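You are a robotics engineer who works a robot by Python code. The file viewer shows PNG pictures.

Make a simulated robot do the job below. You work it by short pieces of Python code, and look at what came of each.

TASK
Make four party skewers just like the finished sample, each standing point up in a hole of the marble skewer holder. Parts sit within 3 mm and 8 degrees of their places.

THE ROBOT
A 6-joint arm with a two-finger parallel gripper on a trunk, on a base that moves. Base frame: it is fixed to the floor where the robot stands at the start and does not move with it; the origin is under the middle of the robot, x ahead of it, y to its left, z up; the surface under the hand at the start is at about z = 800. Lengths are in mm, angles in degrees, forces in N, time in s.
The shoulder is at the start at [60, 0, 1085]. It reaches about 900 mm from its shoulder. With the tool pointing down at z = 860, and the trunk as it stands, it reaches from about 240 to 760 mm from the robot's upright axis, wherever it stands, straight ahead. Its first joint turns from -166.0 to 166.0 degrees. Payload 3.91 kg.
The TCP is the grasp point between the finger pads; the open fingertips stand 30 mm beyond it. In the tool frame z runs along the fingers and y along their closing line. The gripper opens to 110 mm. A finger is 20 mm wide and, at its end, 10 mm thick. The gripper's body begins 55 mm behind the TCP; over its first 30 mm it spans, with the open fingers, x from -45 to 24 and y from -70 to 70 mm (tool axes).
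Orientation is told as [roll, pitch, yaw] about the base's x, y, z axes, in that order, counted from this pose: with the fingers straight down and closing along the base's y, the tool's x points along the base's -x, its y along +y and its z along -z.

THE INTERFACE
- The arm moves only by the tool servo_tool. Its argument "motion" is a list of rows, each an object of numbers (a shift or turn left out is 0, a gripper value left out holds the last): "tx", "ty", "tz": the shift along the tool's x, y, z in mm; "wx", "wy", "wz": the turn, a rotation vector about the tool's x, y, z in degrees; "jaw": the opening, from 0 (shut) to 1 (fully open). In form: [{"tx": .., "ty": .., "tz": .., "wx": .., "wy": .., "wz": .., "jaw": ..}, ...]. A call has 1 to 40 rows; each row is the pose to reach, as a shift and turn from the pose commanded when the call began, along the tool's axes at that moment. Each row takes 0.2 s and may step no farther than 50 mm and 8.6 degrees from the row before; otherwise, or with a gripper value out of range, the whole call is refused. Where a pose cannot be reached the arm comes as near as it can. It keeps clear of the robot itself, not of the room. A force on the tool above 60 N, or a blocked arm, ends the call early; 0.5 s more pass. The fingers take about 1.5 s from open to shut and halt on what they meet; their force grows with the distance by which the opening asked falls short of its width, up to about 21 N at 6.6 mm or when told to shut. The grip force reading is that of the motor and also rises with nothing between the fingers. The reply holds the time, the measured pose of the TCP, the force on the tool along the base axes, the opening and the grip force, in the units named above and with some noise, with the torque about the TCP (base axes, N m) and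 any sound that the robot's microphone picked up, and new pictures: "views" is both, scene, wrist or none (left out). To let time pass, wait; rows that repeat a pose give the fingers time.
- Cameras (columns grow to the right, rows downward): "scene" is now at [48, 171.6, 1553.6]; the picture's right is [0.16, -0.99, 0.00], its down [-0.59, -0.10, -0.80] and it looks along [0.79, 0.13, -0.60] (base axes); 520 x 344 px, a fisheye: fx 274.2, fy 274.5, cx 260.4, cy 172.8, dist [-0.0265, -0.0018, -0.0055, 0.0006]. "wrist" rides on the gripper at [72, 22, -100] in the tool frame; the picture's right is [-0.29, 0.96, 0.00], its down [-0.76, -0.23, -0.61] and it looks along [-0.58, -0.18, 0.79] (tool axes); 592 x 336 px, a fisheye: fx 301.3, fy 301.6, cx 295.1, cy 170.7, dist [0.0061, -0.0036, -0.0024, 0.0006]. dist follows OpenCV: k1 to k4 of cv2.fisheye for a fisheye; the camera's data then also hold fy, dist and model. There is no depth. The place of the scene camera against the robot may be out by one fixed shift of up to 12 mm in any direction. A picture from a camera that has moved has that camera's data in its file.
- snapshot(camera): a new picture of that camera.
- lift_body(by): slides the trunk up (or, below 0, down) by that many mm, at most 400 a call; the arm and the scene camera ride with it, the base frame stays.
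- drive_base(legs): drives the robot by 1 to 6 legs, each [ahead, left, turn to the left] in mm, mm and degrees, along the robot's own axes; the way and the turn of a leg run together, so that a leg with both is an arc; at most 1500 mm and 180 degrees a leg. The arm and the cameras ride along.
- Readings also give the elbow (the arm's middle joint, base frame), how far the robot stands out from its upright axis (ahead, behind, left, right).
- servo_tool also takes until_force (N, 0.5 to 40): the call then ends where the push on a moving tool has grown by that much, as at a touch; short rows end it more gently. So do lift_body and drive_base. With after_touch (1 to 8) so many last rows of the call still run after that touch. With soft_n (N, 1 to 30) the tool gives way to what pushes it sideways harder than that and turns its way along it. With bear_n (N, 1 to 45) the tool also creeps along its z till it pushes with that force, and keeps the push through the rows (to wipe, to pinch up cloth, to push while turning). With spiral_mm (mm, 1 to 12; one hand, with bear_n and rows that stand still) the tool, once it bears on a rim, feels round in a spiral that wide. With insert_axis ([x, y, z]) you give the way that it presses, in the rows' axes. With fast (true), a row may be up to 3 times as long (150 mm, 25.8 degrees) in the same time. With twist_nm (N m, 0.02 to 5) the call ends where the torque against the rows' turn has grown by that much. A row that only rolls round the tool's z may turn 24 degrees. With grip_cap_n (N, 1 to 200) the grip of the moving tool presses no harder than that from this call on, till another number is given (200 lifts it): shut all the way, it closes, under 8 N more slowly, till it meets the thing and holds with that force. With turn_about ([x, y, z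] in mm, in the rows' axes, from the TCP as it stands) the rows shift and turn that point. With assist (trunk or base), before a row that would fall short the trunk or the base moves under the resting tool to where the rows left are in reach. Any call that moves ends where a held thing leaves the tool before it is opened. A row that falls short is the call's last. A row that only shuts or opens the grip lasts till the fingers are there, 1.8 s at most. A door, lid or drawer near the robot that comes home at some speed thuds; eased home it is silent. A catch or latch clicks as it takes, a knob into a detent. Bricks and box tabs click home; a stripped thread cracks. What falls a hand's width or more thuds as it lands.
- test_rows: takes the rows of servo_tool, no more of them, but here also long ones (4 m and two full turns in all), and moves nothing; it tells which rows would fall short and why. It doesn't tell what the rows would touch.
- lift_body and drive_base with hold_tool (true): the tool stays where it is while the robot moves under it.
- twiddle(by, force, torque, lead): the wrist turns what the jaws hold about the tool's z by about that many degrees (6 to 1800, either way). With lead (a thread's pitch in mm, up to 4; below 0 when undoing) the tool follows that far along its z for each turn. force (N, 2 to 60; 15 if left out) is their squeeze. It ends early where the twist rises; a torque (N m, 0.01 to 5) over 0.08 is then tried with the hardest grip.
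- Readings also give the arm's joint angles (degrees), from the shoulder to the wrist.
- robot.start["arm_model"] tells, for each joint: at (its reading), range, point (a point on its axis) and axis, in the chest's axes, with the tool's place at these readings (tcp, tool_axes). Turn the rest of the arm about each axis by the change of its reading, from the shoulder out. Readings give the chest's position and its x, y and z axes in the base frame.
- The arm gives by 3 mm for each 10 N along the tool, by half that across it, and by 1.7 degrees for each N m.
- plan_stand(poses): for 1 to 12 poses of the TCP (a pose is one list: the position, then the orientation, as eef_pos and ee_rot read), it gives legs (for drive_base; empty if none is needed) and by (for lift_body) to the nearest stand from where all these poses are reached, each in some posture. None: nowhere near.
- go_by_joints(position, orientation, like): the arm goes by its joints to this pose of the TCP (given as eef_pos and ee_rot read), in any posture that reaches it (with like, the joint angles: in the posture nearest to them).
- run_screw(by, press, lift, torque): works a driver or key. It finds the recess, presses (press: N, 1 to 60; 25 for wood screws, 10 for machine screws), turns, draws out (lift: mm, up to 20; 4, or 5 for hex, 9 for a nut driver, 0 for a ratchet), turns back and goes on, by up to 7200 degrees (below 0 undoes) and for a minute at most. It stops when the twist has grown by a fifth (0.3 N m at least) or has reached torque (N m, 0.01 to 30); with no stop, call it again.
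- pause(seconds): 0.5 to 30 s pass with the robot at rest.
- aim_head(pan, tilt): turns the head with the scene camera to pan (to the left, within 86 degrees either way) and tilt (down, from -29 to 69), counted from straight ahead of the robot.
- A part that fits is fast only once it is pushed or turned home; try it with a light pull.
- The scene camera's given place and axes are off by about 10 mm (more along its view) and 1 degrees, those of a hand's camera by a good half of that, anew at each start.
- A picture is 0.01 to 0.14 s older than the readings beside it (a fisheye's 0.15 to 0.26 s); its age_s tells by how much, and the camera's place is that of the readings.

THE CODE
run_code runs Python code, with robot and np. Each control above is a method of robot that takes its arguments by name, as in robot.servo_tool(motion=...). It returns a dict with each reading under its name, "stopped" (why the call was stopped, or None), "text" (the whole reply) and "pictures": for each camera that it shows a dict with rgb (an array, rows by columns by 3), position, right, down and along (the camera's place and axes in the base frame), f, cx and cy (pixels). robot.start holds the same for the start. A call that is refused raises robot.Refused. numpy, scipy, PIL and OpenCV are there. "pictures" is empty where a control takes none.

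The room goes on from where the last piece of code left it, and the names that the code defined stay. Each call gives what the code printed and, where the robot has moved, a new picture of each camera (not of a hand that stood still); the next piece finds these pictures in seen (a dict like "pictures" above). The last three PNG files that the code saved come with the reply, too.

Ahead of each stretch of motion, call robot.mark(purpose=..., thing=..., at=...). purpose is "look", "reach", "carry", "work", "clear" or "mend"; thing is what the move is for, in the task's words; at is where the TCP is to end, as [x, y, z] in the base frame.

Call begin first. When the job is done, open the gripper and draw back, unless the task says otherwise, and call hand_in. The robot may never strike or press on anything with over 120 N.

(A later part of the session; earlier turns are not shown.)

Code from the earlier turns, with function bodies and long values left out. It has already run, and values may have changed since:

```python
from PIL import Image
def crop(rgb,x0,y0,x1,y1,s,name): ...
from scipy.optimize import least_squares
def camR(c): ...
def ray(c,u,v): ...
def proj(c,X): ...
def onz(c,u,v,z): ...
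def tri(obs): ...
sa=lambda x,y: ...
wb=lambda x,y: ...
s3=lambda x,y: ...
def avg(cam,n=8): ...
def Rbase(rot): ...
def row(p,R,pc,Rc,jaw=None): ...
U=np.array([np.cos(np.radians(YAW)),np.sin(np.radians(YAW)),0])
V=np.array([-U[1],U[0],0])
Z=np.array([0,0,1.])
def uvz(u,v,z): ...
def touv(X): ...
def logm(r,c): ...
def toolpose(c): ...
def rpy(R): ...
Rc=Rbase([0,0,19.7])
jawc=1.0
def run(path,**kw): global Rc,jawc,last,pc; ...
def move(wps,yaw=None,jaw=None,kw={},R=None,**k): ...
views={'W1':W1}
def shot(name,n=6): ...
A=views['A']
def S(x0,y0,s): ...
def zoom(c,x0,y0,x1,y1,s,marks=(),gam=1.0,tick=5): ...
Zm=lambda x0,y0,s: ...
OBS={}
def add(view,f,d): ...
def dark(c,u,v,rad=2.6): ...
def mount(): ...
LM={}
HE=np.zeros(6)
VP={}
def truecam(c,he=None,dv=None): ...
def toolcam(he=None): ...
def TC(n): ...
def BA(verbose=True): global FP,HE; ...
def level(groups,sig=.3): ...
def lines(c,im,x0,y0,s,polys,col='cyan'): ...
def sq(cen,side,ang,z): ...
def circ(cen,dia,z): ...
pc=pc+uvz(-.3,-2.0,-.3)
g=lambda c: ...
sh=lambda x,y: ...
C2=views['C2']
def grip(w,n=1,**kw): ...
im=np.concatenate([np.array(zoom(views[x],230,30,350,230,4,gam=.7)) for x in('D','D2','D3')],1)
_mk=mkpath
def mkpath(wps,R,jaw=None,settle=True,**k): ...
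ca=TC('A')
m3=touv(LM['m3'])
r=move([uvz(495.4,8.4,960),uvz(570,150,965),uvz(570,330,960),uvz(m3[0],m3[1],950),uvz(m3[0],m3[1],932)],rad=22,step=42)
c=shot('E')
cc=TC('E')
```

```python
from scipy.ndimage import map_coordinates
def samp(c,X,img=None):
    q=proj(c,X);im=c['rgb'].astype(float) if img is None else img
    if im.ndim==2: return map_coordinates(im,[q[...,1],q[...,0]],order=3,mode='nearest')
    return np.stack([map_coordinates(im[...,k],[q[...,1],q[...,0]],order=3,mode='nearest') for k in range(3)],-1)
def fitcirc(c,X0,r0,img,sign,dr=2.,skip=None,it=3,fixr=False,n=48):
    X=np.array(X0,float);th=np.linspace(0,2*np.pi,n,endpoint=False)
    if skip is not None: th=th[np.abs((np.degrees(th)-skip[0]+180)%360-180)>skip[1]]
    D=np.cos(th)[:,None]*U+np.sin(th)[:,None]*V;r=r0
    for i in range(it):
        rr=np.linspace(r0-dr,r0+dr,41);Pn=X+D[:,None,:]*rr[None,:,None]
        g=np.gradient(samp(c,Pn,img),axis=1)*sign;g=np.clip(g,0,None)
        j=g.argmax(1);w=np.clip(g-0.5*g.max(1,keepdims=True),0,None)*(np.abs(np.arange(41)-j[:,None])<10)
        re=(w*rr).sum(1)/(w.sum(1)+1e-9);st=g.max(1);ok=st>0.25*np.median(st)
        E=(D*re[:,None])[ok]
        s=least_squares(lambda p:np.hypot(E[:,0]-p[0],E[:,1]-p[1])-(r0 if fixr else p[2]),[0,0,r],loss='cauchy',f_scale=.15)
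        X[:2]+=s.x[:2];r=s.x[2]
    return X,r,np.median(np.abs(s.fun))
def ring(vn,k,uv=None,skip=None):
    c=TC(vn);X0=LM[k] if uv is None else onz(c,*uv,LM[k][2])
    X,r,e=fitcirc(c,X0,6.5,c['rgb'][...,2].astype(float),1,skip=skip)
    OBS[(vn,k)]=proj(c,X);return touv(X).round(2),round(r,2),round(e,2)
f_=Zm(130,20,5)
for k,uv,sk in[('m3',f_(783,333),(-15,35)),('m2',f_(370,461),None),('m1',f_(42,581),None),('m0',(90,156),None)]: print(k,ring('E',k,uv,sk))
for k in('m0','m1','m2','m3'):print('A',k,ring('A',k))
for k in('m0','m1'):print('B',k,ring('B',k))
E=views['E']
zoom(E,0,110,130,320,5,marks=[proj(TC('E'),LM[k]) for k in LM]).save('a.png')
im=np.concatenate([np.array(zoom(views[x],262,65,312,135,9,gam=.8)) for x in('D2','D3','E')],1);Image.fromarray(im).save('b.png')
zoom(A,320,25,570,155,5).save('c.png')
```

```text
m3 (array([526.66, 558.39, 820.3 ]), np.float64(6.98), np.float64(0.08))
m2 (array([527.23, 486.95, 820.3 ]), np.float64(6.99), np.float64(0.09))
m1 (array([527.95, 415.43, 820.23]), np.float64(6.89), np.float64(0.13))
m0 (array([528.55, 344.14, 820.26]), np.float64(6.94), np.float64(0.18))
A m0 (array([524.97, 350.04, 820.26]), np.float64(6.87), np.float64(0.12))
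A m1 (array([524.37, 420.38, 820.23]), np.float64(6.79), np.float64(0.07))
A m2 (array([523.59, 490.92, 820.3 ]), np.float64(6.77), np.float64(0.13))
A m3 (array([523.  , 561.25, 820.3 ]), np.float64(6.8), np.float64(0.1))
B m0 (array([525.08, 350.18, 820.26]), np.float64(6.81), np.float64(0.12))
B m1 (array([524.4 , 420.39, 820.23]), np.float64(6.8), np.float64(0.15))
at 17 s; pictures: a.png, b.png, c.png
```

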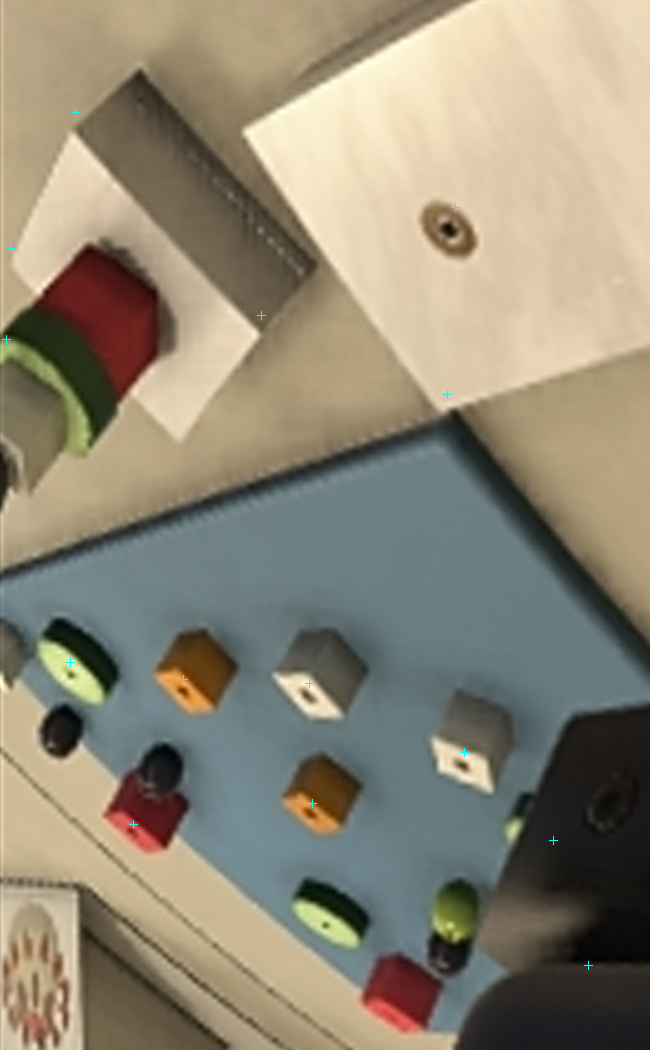

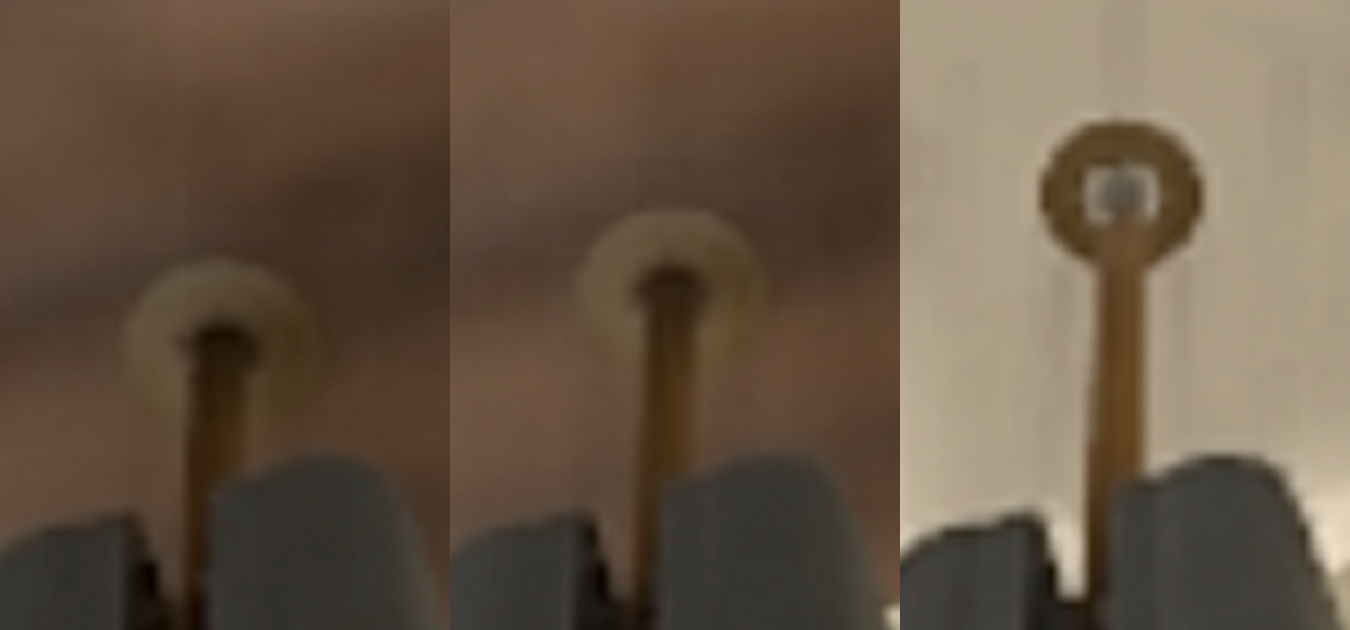

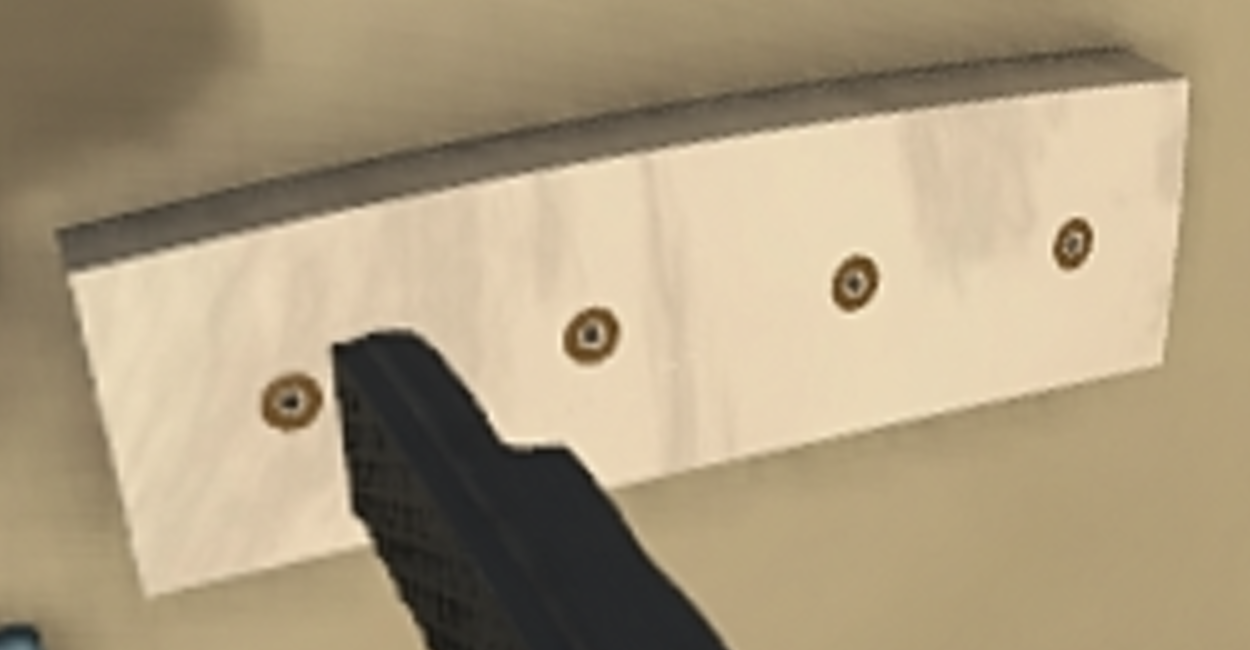

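```python
add('A',Zm(320,25,5),dict(mNR=(69,274),mFR=(146,599),mNL=(1188,78),mFL=(1163,364),mNRb=(54,230)))
add('B',Zm(355,55,6),dict(mNRb=(761,114)))
add('E',Zm(130,20,5),dict(mNL=(976,11),mFL=(1093,493)))
add('E',Zm(0,110,5),dict(mNR=(243,131),mFR=(441,410),sa=(75,132),sd=(260,333),sc=(180,444),w2=(309,696),w3=(463,764),o1=(183,691),o2=(311,815),c1=(72,673),c4=(325,925),r4=(133,834)))
for k in('w2','w3'):OBS[('E',k)]=dark(E,*OBS[('E',k)],rad=2)
def spacing(g):
    o=[]
    for p,dd in(('m',70),('h',40)):
        for i in range(3):o.append((np.linalg.norm(g(p+str(i))-g(p+str(i+1)))-dd)/.1)
    return np.array(o)
EXTRA=[level([['h0','h1','h2','h3','bNL','bNR','bFL','bFR'],['m0','m1','m2','m3'],['mFR','mNR','mNL','mFL'],['w1','w2','w3','w4'],['c1','c2','c3','c4'],['r1','r2','r3','r4'],['sa','sb','sc','sd'],['t0','t1','t2','t3']])]
SIGP,SIGR=0.9,0.12
LM.pop('m2');LM.pop('m3')
BA()
for k in sorted(LM):print(k,touv(LM[k]).round(1),end='; ')
print()
def rel(vn,k):
    c=TC(vn);return c['tR'].T@(LM[k]-c['tp'])
print(rel('D','h0'),rel('D','t0'),rel('E','m3'),touv(TC('E')['tp']),rpy(TC('E')['tR']))
```

```text
fing [[-0.4, 0.2], [-1.0, -1.1], [-0.2, 0.0], [0.1, -2.0], [0.8, -0.4], [0.7, 1.0], [-0.8, 0.0], [1.0, -0.1], [0.8, 1.6], [-1.4, 0.4]]
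A [ 1.42  0.75  1.24 -0.02 -0.15  0.05] rms 0.17 {'sb': [0.2, -0.8]}
B [-1.24  0.14 -0.46  0.15  0.12 -0.03] rms 0.16 {}
C2 [ 0.37  0.31 -0.43  0.05 -0.1   0.06] rms 0.17 {'wB': [-0.5, -0.5]}
D [ 0.19 -0.11  1.24 -0.03  0.1   0.01] rms 0.14 {}
E [-1.2   0.39 -0.55 -0.    0.08 -0.03] rms 0.12 {}
W0 [ 2.54  0.72 -0.7  -0.03 -0.02  0.12] rms 0.08 {}
W1 [ 0.28 -2.34 -0.12 -0.03 -0.   -0.1 ] rms 0.10 {}
HE [ 4.129  3.323 -6.615 -0.692  0.024 -0.562] sd [0.448 0.295 0.546 0.081 0.147 0.113] FP [ 9.205 30.029]
bFL [527.7  29.5 824.2]; bFLb [527.4  30.3 795.5]; bFR [ 513.2 -139.8  824.3]; bNL [468.5  34.7 824.1]; bNLb [468.3  34.8 795. ]; bNR [ 453.7 -134.1  824.2]; bNRb [ 453.4 -133.9  795.1]; c1 [622.   -4.1 818.1]; c2 [735.1 190.1 818.1]; c3 [758.3 248.6 818.2]; c4 [782.3 -14.1 818.2]; h0 [495.3   7.4 824.3]; h1 [492.  -32.7 824.3]; h2 [488.6 -72.5 824.3]; h3 [ 485.2 -112.5  824.3]; m0 [525.2 349.3 822.9]; m1 [524.9 419.2 822.9]; m2 [524.6 489.5 822.9]; m3 [524.4 559.7 822.8]; mFL [564.3 600.  822.7]; mFR [565.4 309.7 822.5]; mNL [484.3 600.  822.4]; mNR [485.7 309.2 822.6]; mNRb [485.4 309.4 795.5]; o1 [632.5  89.1 825.9]; o2 [698.9  90.8 826. ]; r1 [832.4 233.5 832.2]; r2 [851.7 180.8 832.2]; r4 [699.7 -57.4 832.2]; rA [489.1 229.  823.5]; rB [503.6 208.8 823.9]; sa [463.9 250.1 822.4]; sb [481.9 183.8 822.7]; sc [549.3 201.8 822.6]; sd [530.  268.7 822.4]; st [506.4 226.2 915. ]; t0 [496.3   7.4 913.9]; t1 [493.  -32.8 913.8]; t2 [489.4 -72.7 913.8]; t3 [ 485.8 -112.4  914. ]; w1 [605.3 -58.9 826. ]; w2 [642.2 161.9 826.1]; w3 [679.7 204.6 826.2]; w4 [802.9 146.4 826. ]; wA [493.1 228.3 862.8]; wB [504.5 213.1 862.2]; 
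[ 0.581 -0.099 71.591] [  0.147  -0.336 -18.008] [ -3.023  -2.07  108.97 ] [521.689 562.043 931.789] [-0.128  0.173 19.517]
at 17 s; pictures: none, as the robot has not moved
```

```python
tc=toolcam()
def stickline(c,zs=(42,88),x=0.6):
    # lateral (tool y) place of the held stick, from its two edges
    tc=toolcam();tc['rgb']=c['rgb'];out=[]
    img=c['rgb'].astype(float);img=img[...,2]
    for z in np.arange(zs[0],zs[1],4):
        ys=np.linspace(-4.5,4.5,91);Pn=np.stack([np.full(91,x),ys,np.full(91,z)],-1)
        g=np.gradient(np.mean([samp(tc,Pn+[0,0,dz],img) for dz in(-1.5,0,1.5)],0))
        a_=np.clip(-g-0.5*(-g).max(),0,None);b_=np.clip(g-0.5*g.max(),0,None)
        l,r_=(a_*ys).sum()/a_.sum(),(b_*ys).sum()/b_.sum();out.append((z,(l+r_)/2,r_-l))
    return np.array(out)
print(stickline(E,(56,90)).round(2))
d=ray(tc,286.6,89.3);print(tc['position']+d*(2.3-tc['position'][0])/d[0])
r=move([pc+uvz(3.6,-1.5,-4),pc+uvz(3.6,-1.5,-11)],step=6)
c=shot('F');cc=TC('F')
zoom(c,257,65,317,130,14,marks=[(*proj(toolcam(),[0.6,-.6,z]),'red') for z in(80,90,95,98)]).save('a.png')
```

```text
[[56.   -0.57  4.12]
 [60.   -0.59  4.11]
 [64.   -0.54  3.98]
 [68.   -0.45  3.75]
 [72.   -0.45  3.73]
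 [76.   -0.49  3.78]
 [80.   -0.55  3.82]
 [84.    0.4   6.07]
 [88.    0.23  8.46]]
[ 2.3   -0.104 89.466]
t 18.4 n 4 cmd [526.5 559.7 921. ] err [-0.57 -0.62 -0.74] rot [-0.09  0.06 19.54] F [0.1, -0.1, -0.6] w 3.0 g 21.1
at 18 s; pictures: scene, wrist, a.png
```

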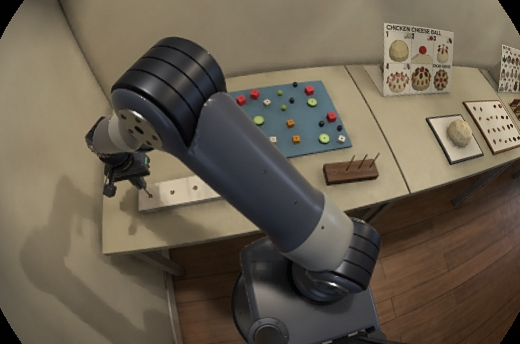

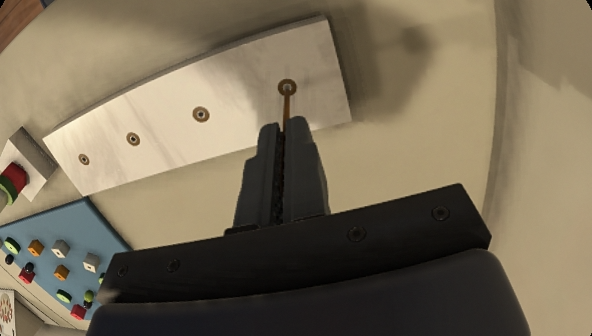

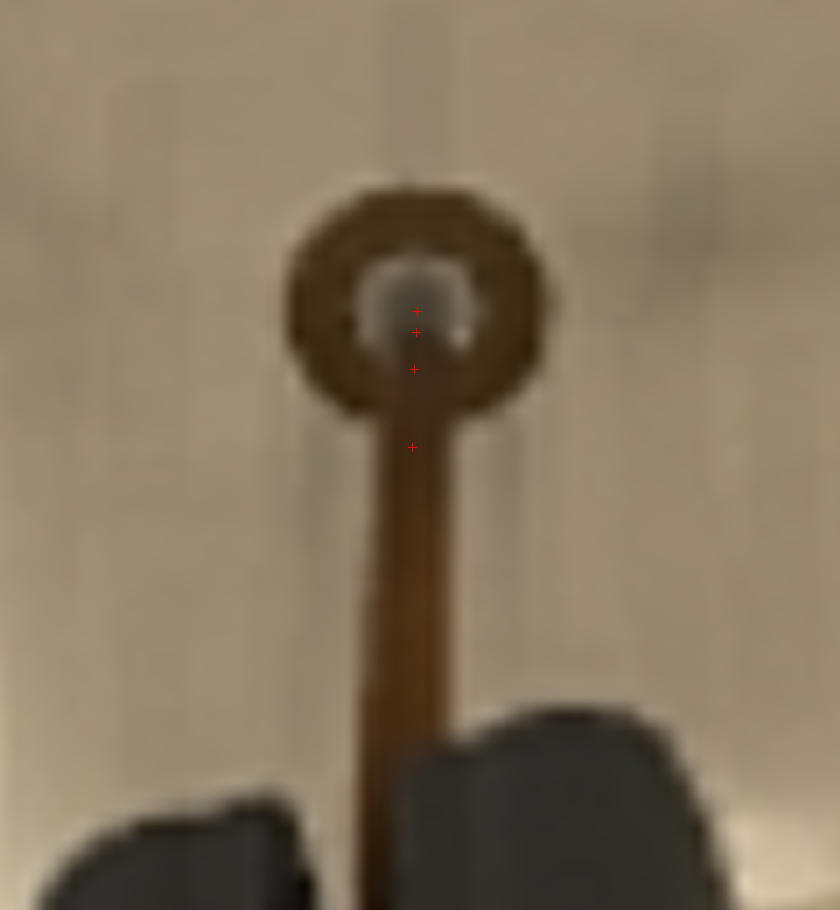

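```python
def locate(vn,ks=None,verbose=True,sp=1.5,sr=.12,w=None):
    ks=[k for v,k in OBS if v==vn and k in LM] if ks is None else ks
    L=np.array([LM[k] for k in ks]);uv=np.array([OBS[(vn,k)] for k in ks])
    f=lambda dv:np.r_[dv[:3]/sp,dv[3:]/sr,(proj(truecam(views[vn],HE,dv),L)-uv).ravel()/.2]
    s=least_squares(f,np.zeros(6),loss='soft_l1',f_scale=2);VP[vn]=s.x
    if verbose:print(vn,'dv',s.x.round(2),'res px',np.abs(s.fun[6:]*.2).max().round(2),len(ks))
def locm(vn,skips={},ks=('m0','m1','m2','m3'),init=(-1.2,.4,-.5,0,.08,0)):
    VP[vn]=np.array(init,float)
    for it in range(2):
        out={k:ring(vn,k,None,skips.get(k)) for k in ks};locate(vn,list(ks),verbose=it==1)
    print({k:v[1:] for k,v in out.items()})
locm('F',{'m3':(-15,35)});print(rel('F','m3'))
```

```text
F dv [-1.41  1.03  0.97  0.01  0.01 -0.01] res px 0.12 4
{'m0': (np.float64(6.76), np.float64(0.07)), 'm1': (np.float64(6.85), np.float64(0.09)), 'm2': (np.float64(6.82), np.float64(0.12)), 'm3': (np.float64(6.84), np.float64(0.1))}
[ 0.457 -0.634 98.414]
at 18 s; pictures: none, as the robot has not moved
```

```python
def down(steps,F=4,**kw):
    z=np.cumsum(steps);p0_=pc.copy()
    r=run([(p0_-Z*d,Rc.copy(),None) for d in z],until_force=F,**kw)
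    return r
r=down([3,2.5,1.5,1.5,1.5,2,3,3,2.5,1.5,1.2,1.2,1.2,1.2,1.2,1.2],F=4);print(r['text'])
c=shot('G')
zoom(c,237,65,337,160,10).save('a.png')
```

```text
STOPPED stopped in row 16: the force on the tool changed by as much as was asked; the commanded pose now lies on the row's line, as far along as the tool got
t 22.4 n 16 cmd [525.6 559.2 894.8] err [0. 0. 0.] rot [-0.15  0.1  19.5 ] F [-0.8, 0.9, -0.7] w 3.0 g 21.3 
time_s: 22.4
eef_pos: [308.5, 703.0, 895.7]
ee_rot: [-0.1, 0.1, 19.6]
ft_force: [-0.8, 0.9, -0.7]
ft_torque: [0.03, 0.02, 0.03]
gripper_width: 3.0
grip_force: 21.3
joint angles: [-52.8, 52.4, 0.0, 75.2, 0.1, 52.4, 52.8]
elbow: [233.0, 464.7, 1330.1]
joints allow a turn about the tool's z of: [120.0, -220.0]
trunk travel left (down, up): [-525.0, 65.0]
robot x, y, heading: [94.3, 188.5, 19.8]
stands out: [431.0, 296.0, 472.0, 296.0]
chest position: [96.7, 189.8, 1085.4]
chest axes: [[0.9415, 0.3369, -0.0005], [-0.3369, 0.9415, -0.0015], [0.0, 0.0016, 1.0]]
head pan, tilt: [-12.0, 62.0]
stopped in row 16: the force on the tool changed by as much as was asked; the commanded pose now lies on the row's line, as far along as the tool got
at 22 s; pictures: scene, wrist, a.png
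```

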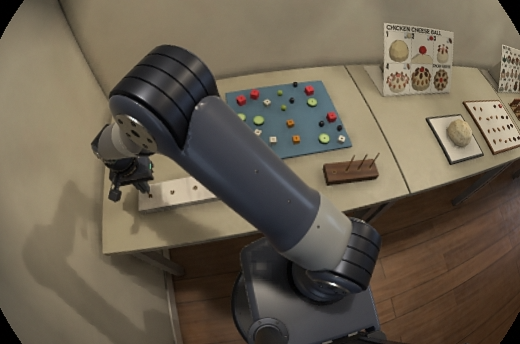

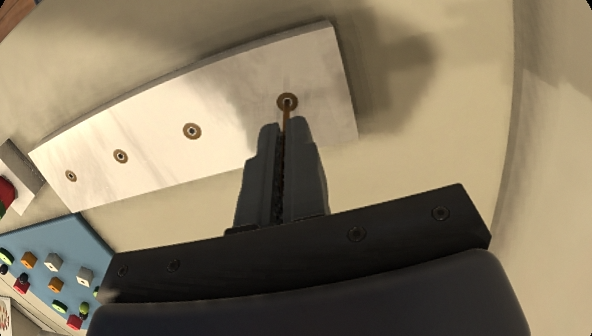

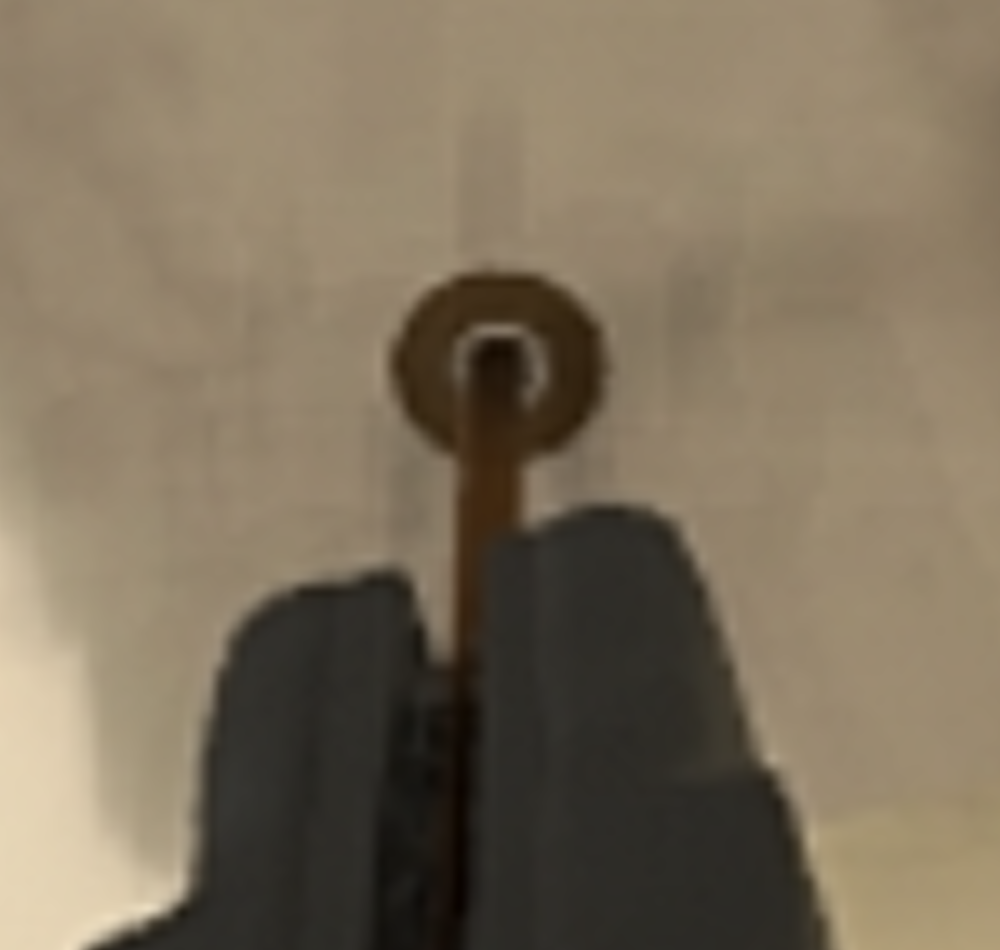

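```python
locm('G',{'m3':(-15,35)},ks=('m1','m2','m3'));print(rel('G','m3'))
pc=uvz(526.5,559.7,895.5)
def down(steps,F=4,**kw):
    global pc
    z=np.cumsum(steps);p0_=pc.copy()
    r=run([(p0_-Z*d,Rc.copy(),None) for d in z],until_force=F,**kw)
    if r['stopped']:
        zz=(pc[2]+r['eef_pos'][2])/2;pc=np.array([p0_[0],p0_[1],zz]);print('z',round(zz,1))
    return r
def release(w,up,step=30):
    global jawc
    path=[(pc.copy(),Rc.copy(),w/110)];jawc=w/110
    return path+mkpath([pc+Z*up],Rc,step=step)
robot.mark(purpose='clear',thing='first skewer',at=[float(x) for x in pc+Z*66])
r=run(release(19,66))
c=shot('H');zoom(c,130,20,400,200,5).save('a.png')
tgt=uvz(491.7,-31.7,893)
robot.mark(purpose='reach',thing='second skewer',at=[float(x) for x in tgt])
r=move([uvz(540,260,972),tgt+Z*75,tgt],rad=22,step=44)
c=shot('I');cc=TC('I')
zoom(c,130,20,400,240,5,marks=[proj(cc,LM[k]) for k in LM]+[(*proj(toolcam(),[0,0,z]),'red') for z in(-20,0,30,69)],gam=.7).save('b.png')
```

```text
G dv [-0.81  0.65 -0.12  0.01  0.01  0.01] res px 0.14 3
{'m1': (np.float64(6.89), np.float64(0.06)), 'm2': (np.float64(6.85), np.float64(0.07)), 'm3': (np.float64(6.86), np.float64(0.09))}
[ 0.49  -0.213 71.895]
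t 23.9 n 5 cmd [526.5 559.7 961.5] err [-0.11 -1.43 -0.71] rot [-0.22 -0.   19.6 ] F [-1.0, -0.3, 0.7] w 18.9 g 0.1 
t 29.1 n 21 cmd [491.7 -31.7 893. ] err [ 0.3  -1.2   0.88] rot [-0.1   0.13 19.55] F [0.7, -0.2, 0.0] w 18.9 g 0.1
at 29 s; pictures: scene, wrist, a.png, b.png
```

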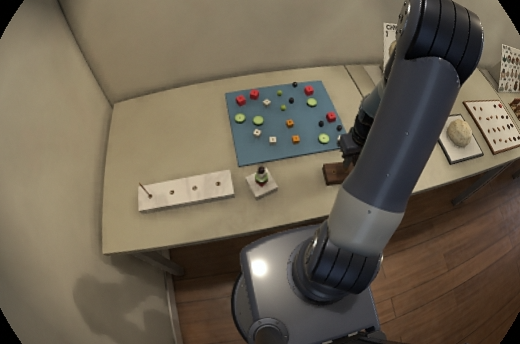

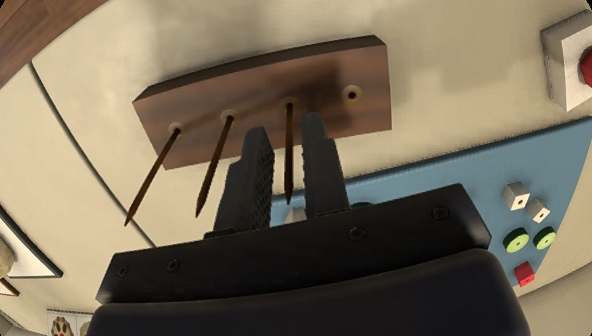

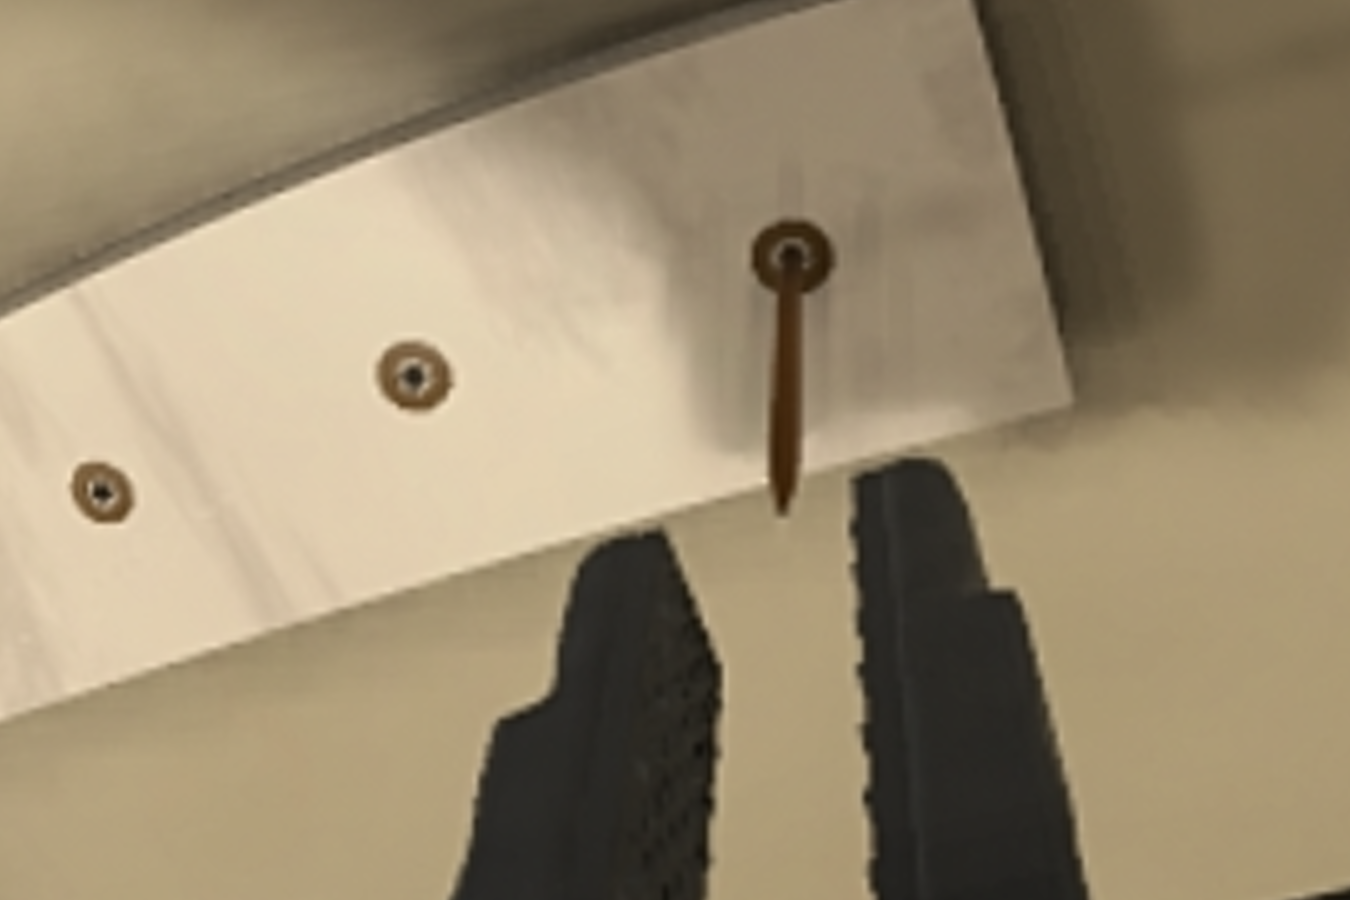

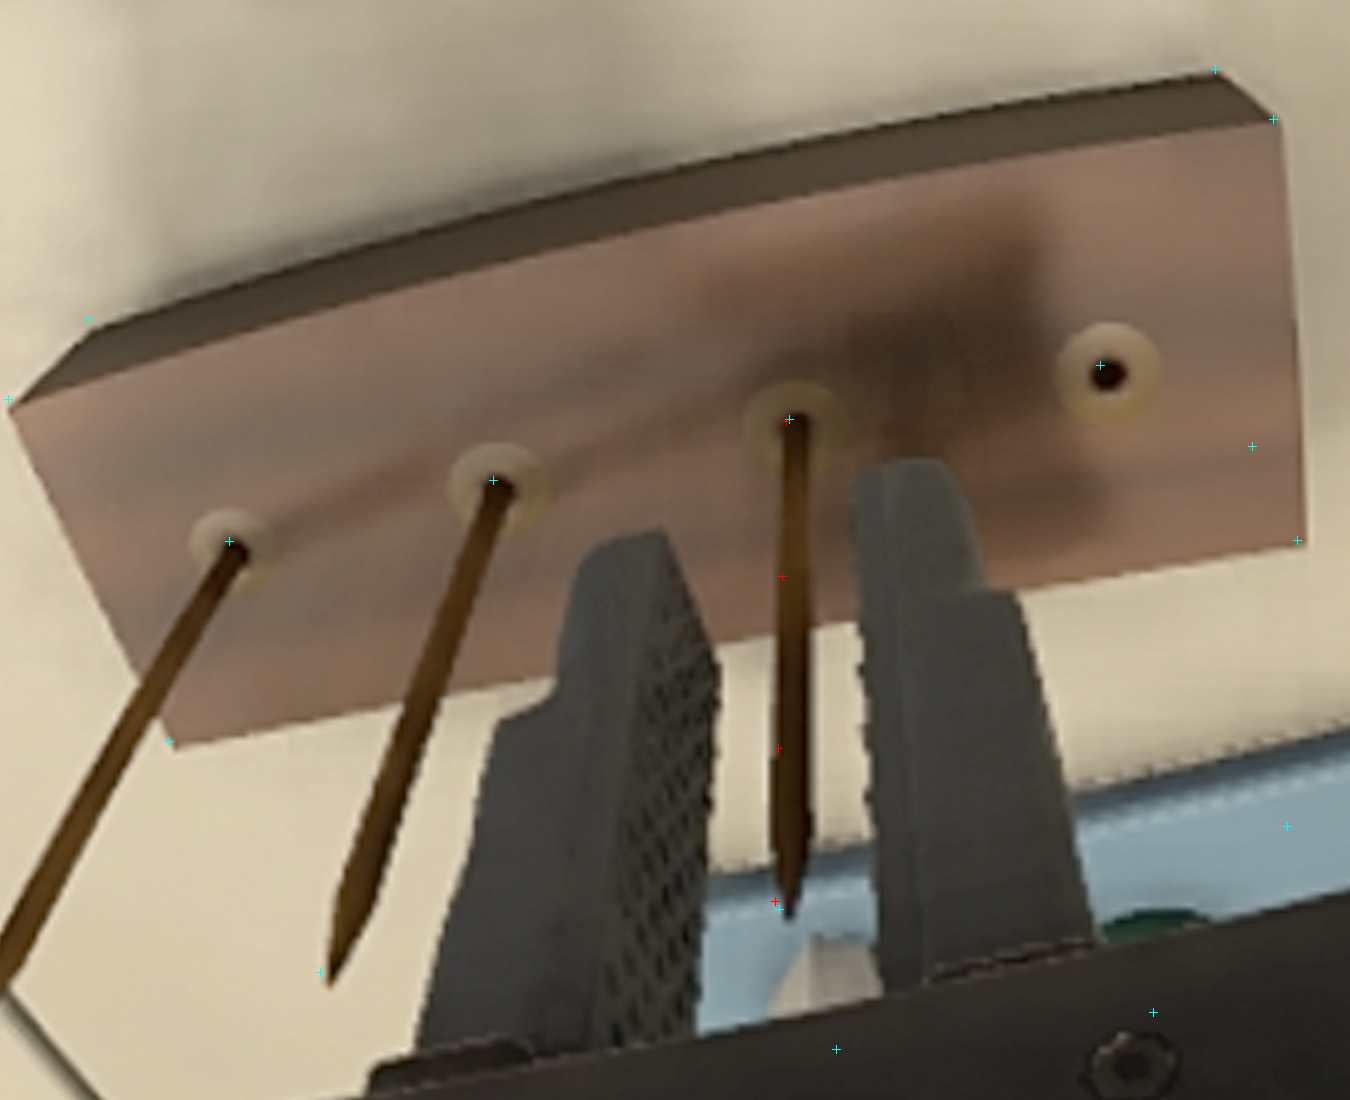

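```python
add('I',Zm(130,20,5),dict(h0=(1108,373),h1=(797,428),h2=(500,490),h3=(235,552),t1=(789,922),t2=(327,990),bNL=(1280,122),bNR=(8,409),bFR=(175,750),bFL=(1308,546)))
add('H',Zm(130,20,5),dict(T3=(782,518),mFL=(1074,403)))
locm('H',{'m3':(-15,35)})
locate('I');a1,a2=rel('I','h1'),rel('I','t1');print(a1,a2)
off=(a1+a2)/2;SX={}
def closeon(off,w=0,cap=18,xgoal=0.):
    # shift by the tool-frame offset while the fingers start to close
    p=pc+Rc@np.array([off[0]-xgoal,off[1]+.3,0]);p[2]=pc[2]
    return run([(p,Rc.copy(),None),(p,Rc.copy(),w/110)],grip_cap_n=cap)
r=closeon(off);c=shot('I2')
zoom(c,130,20,400,240,5,gam=.7).save('b.png')
m2=touv(LM['m2']);hv=uvz(m2[0]+2.1,m2[1],921)
robot.mark(purpose='carry',thing='second skewer',at=[float(x) for x in hv-Z*25])
r=move([pc+Z*67,uvz(570,150,965),uvz(570,330,960),hv+Z*30,hv],rad=22,step=42)
c=shot('J');locm('J',{'m2':(-15,35),'m3':(25,40)});print(rel('J','m2'));print(stickline(c,(56,82)).round(2).T)
zoom(c,257,65,317,130,14,marks=[(*proj(toolcam(),[0.,-.5,z]),'red') for z in(80,90,95,98)]).save('a.png')
```

```text
H dv [-3.1   0.93 -0.6   0.06  0.05 -0.05] res px 0.14 4
{'m0': (np.float64(6.83), np.float64(0.07)), 'm1': (np.float64(6.77), np.float64(0.11)), 'm2': (np.float64(6.76), np.float64(0.1)), 'm3': (np.float64(6.85), np.float64(0.1))}
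I dv [-0.31 -0.81 -1.37 -0.04  0.07 -0.29] res px 0.51 10
[-0.821  1.007 68.225] [ -1.464   0.698 -21.244]
t 30.2 n 2 cmd [492.8 -30.5 893. ] err [-1.39 -1.2  -0.48] rot [-0.19  0.28 19.59] F [-1.1, 1.2, 1.4] w 3.0 g 20.6 
t 35.3 n 21 cmd [526.7 489.5 921. ] err [-0.99 -1.36  0.12] rot [-0.07  0.16 19.56] F [-1.2, 0.5, -0.1] w 3.0 g 20.8 
J dv [-0.73  1.45 -0.88  0.04  0.02 -0.03] res px 0.06 4
{'m0': (np.float64(6.85), np.float64(0.07)), 'm1': (np.float64(6.82), np.float64(0.1)), 'm2': (np.float64(6.9), np.float64(0.09)), 'm3': (np.float64(6.9), np.float64(0.09))}
[ 0.625 -0.201 97.348]
[[56.   60.   64.   68.   72.   76.   80.  ]
 [-0.54 -0.57 -0.54 -0.44 -0.45 -0.49 -0.54]
 [ 4.04  4.06  3.98  3.77  3.77  3.81  3.85]]
at 35 s; pictures: scene, wrist, b.png, a.png
```

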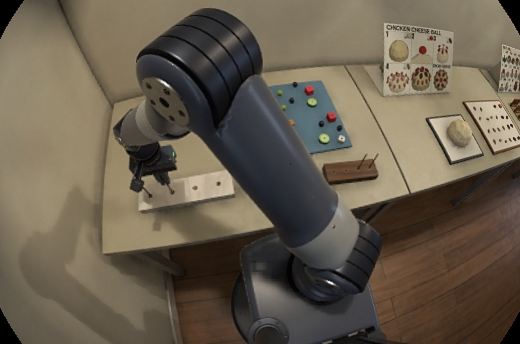

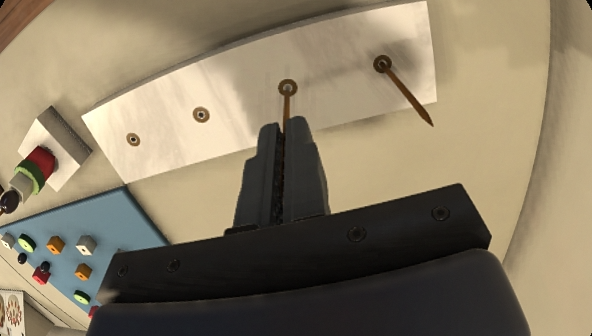

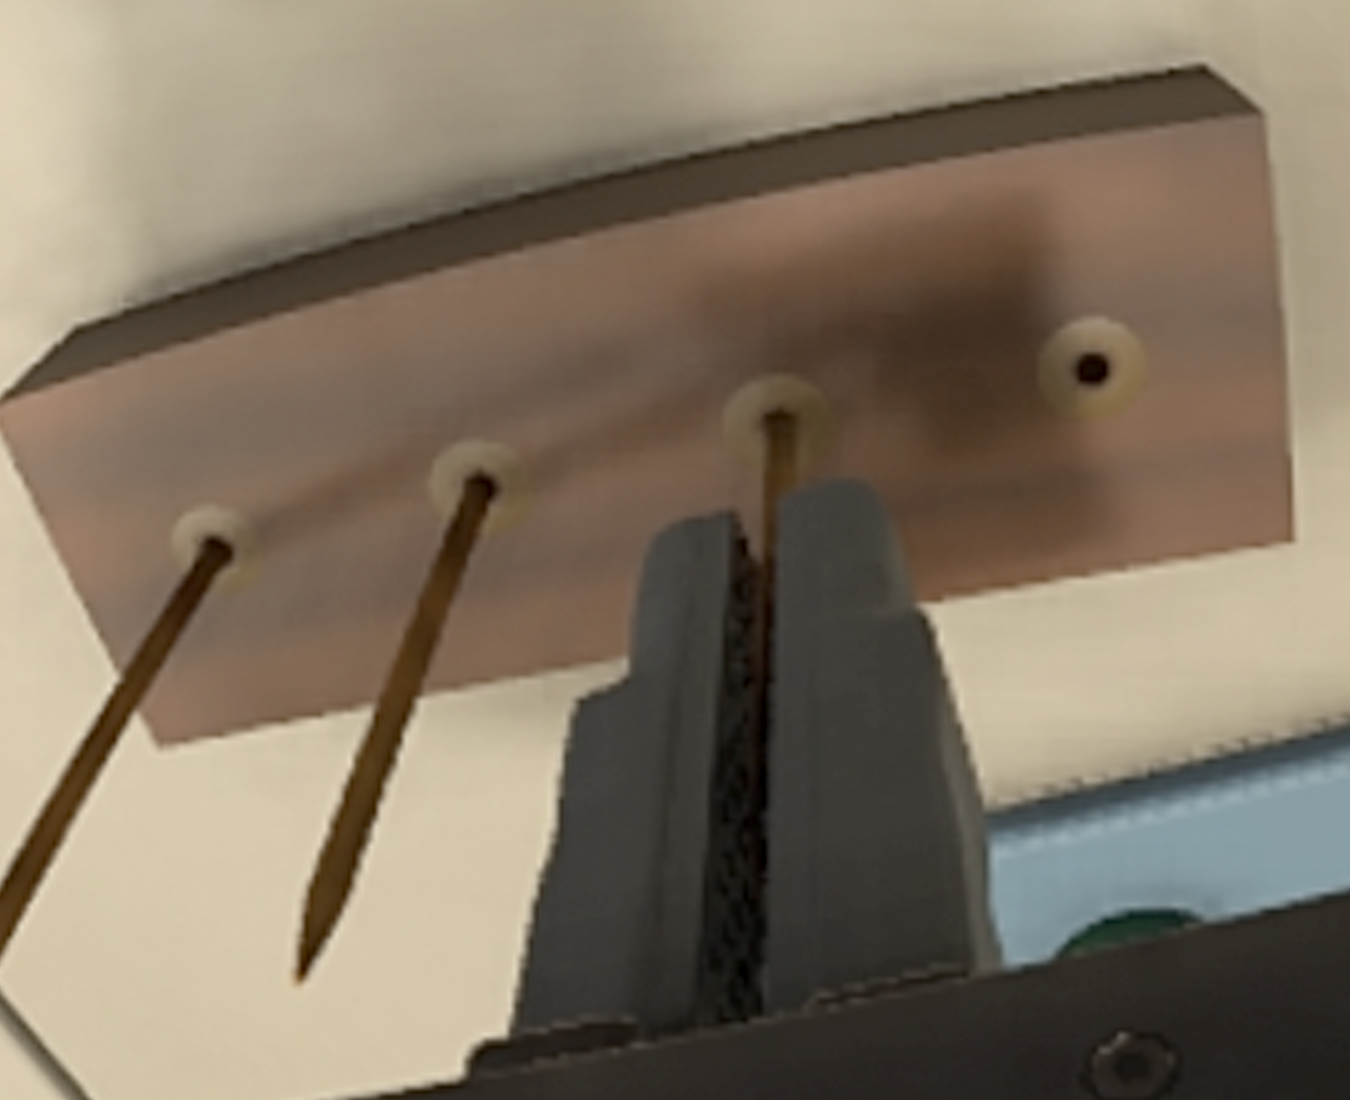

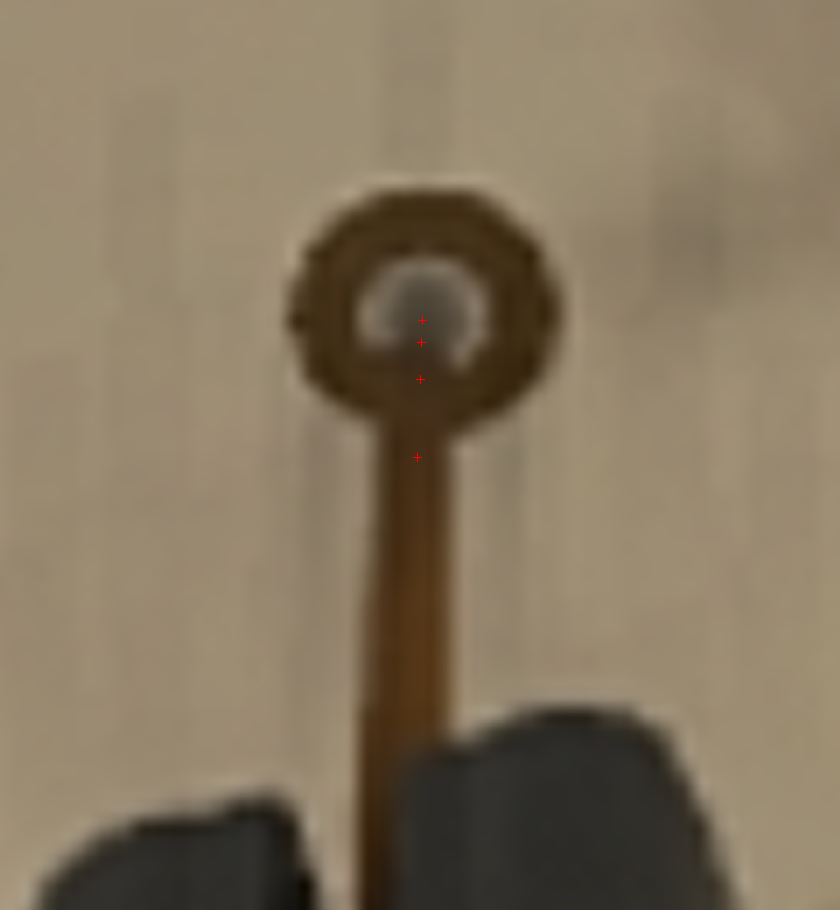

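```python
add('I2',Zm(130,20,5),dict(h0=(1092,369),h1=(778,423),h2=(482,487),h3=(216,550),t2=(297,987),bNL=(1265,114),bFR=(160,748),bFL=(1295,540)))
locate('I2');print(rel('I2','h1'))
add('J',lambda x,y:(x,y),dict(T3=(433.5,126.5)))
def insert(corr,steps,F=4):
    global pc
    p0_=pc+Rc@np.array([corr[0],corr[1],0]);p0_[2]=pc[2];z=np.cumsum(steps)
    r=run([(p0_-Z*d,Rc.copy(),None) for d in z],until_force=F)
    if r['stopped']:
        zz=(pc[2]+r['eef_pos'][2])/2;pc=np.array([p0_[0],p0_[1],zz]);print('z',round(zz,1))
    return r
r=insert([0.15,0.3],[2.5,2.5,1.5,1.5,2,4,4,3,1.5,1.5,1.5,1.5,1.5,1.5])
c=shot('K');locm('K',{'m2':(-15,35),'m3':(25,40)},ks=('m1','m2','m3'));print(rel('K','m2'))
```

```text
I2 dv [ 1.34  0.7  -0.74  0.01 -0.11 -0.43] res px 0.56 8
[ 0.717 -0.918 67.499]
STOPPED stopped in row 4: the force on the tool changed by as much as was asked; the commanded pose now lies on the row's line, as far along as the tool got
t 36.6 n 14 cmd [525.7 487.8 914.6] err [0. 0. 0.] rot [-0.17  0.08 19.54] F [-0.4, -0.7, 0.7] w 3.0 g 21.0 
z 915.1
K dv [-0.57  1.02  0.1   0.03  0.01 -0.06] res px 0.16 3
{'m1': (np.float64(6.85), np.float64(0.1)), 'm2': (np.float64(6.89), np.float64(0.1)), 'm3': (np.float64(6.87), np.float64(0.06))}
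[ 0.787  0.712 91.774]
at 37 s; pictures: scene, wrist
```

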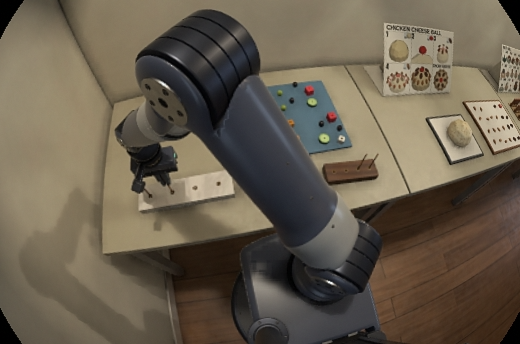

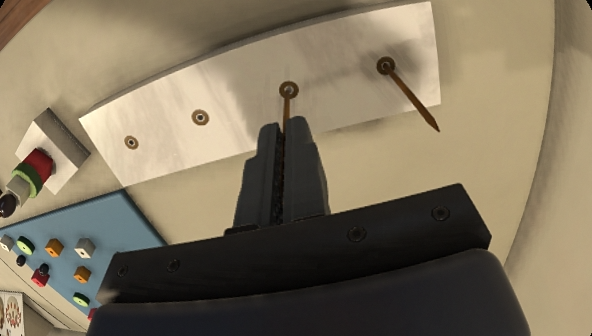

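```python
K=views['K'];print(stickline(K,(56,82)).round(2).T);print(last['text'])
im=np.concatenate([np.array(zoom(views[x],267,70,307,125,12,gam=.8,marks=[(*proj(toolcam(),[0.6,-.55,z]),'red') for z in(80,91.8)])) for x in('F','J','K')],1);Image.fromarray(im).save('a.png')
```

```text
[[56.   60.   64.   68.   72.   76.   80.  ]
 [-0.55 -0.56 -0.5  -0.44 -0.45 -0.58 -3.52]
 [ 4.05  4.05  3.9   3.8   3.76  3.64 -1.52]]
time_s: 36.6
eef_pos: [333.4, 636.2, 915.7]
ee_rot: [-0.1, 0.3, 19.6]
ft_force: [-0.4, -0.7, 0.7]
ft_torque: [-0.01, 0.01, 0.03]
gripper_width: 3.0
grip_force: 21.0
joint angles: [-47.5, 44.2, 0.0, 87.4, 0.1, 48.5, 47.5]
elbow: [243.1, 421.3, 1365.5]
joints allow a turn about the tool's z of: [120.0, -220.0]
trunk travel left (down, up): [-525.0, 65.0]
robot x, y, heading: [94.3, 188.5, 19.8]
stands out: [432.0, 296.0, 402.0, 296.0]
chest position: [95.5, 188.7, 1084.7]
chest axes: [[0.9415, 0.3369, -0.0005], [-0.3369, 0.9415, -0.0013], [0.0, 0.0014, 1.0]]
head pan, tilt: [-12.0, 62.0]
stopped in row 4: the force on the tool changed by as much as was asked; the commanded pose now lies on the row's line, as far along as the tool got
at 37 s; pictures: a.png
```

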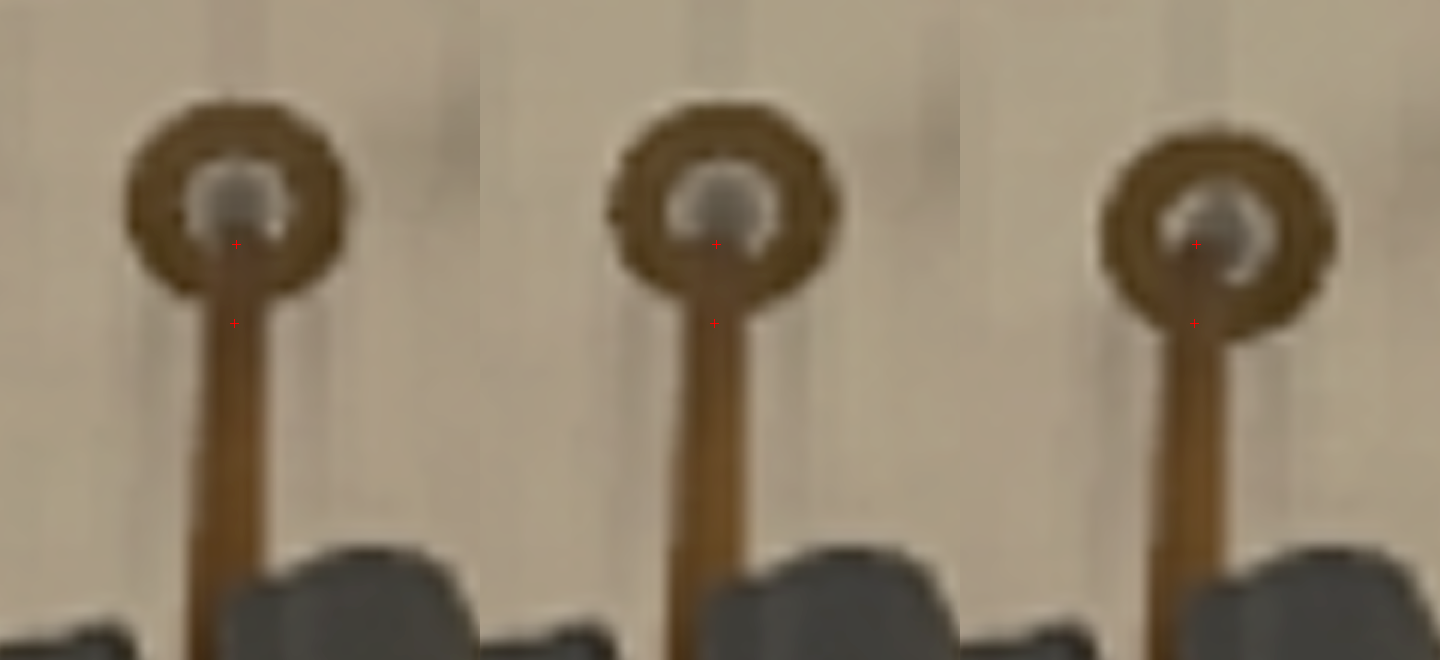

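```python
robot.mark(purpose='mend',thing='second skewer',at=[float(x) for x in pc-Z*20])
p=pc+Rc@np.array([0.15,1.25,0]);p[2]=pc[2]+0.8
r=run([(p,Rc.copy(),None)]*2)
c=shot('K2');locm('K2',{'m2':(-15,35),'m3':(25,40)},ks=('m1','m2','m3'));print(rel('K2','m2'))
im=np.concatenate([np.array(zoom(views[x],267,70,307,125,12,gam=.8,marks=[(*proj(toolcam(),[0.6,-.55,z]),'red') for z in(80,91.8)])) for x in('K','K2')],1);Image.fromarray(im).save('a.png')
```

```text
t 37.2 n 2 cmd [526.4 491.  915.9] err [ 0.06 -1.52 -0.43] rot [-0.12  0.03 19.53] F [-0.6, 0.7, 0.2] w 3.0 g 20.9 
K2 dv [-1.71 -0.08 -0.35  0.01  0.02 -0.05] res px 0.16 3
{'m1': (np.float64(6.82), np.float64(0.08)), 'm2': (np.float64(6.88), np.float64(0.08)), 'm3': (np.float64(6.86), np.float64(0.06))}
[ 0.154 -0.364 92.265]
at 37 s; pictures: scene, wrist, a.png
```

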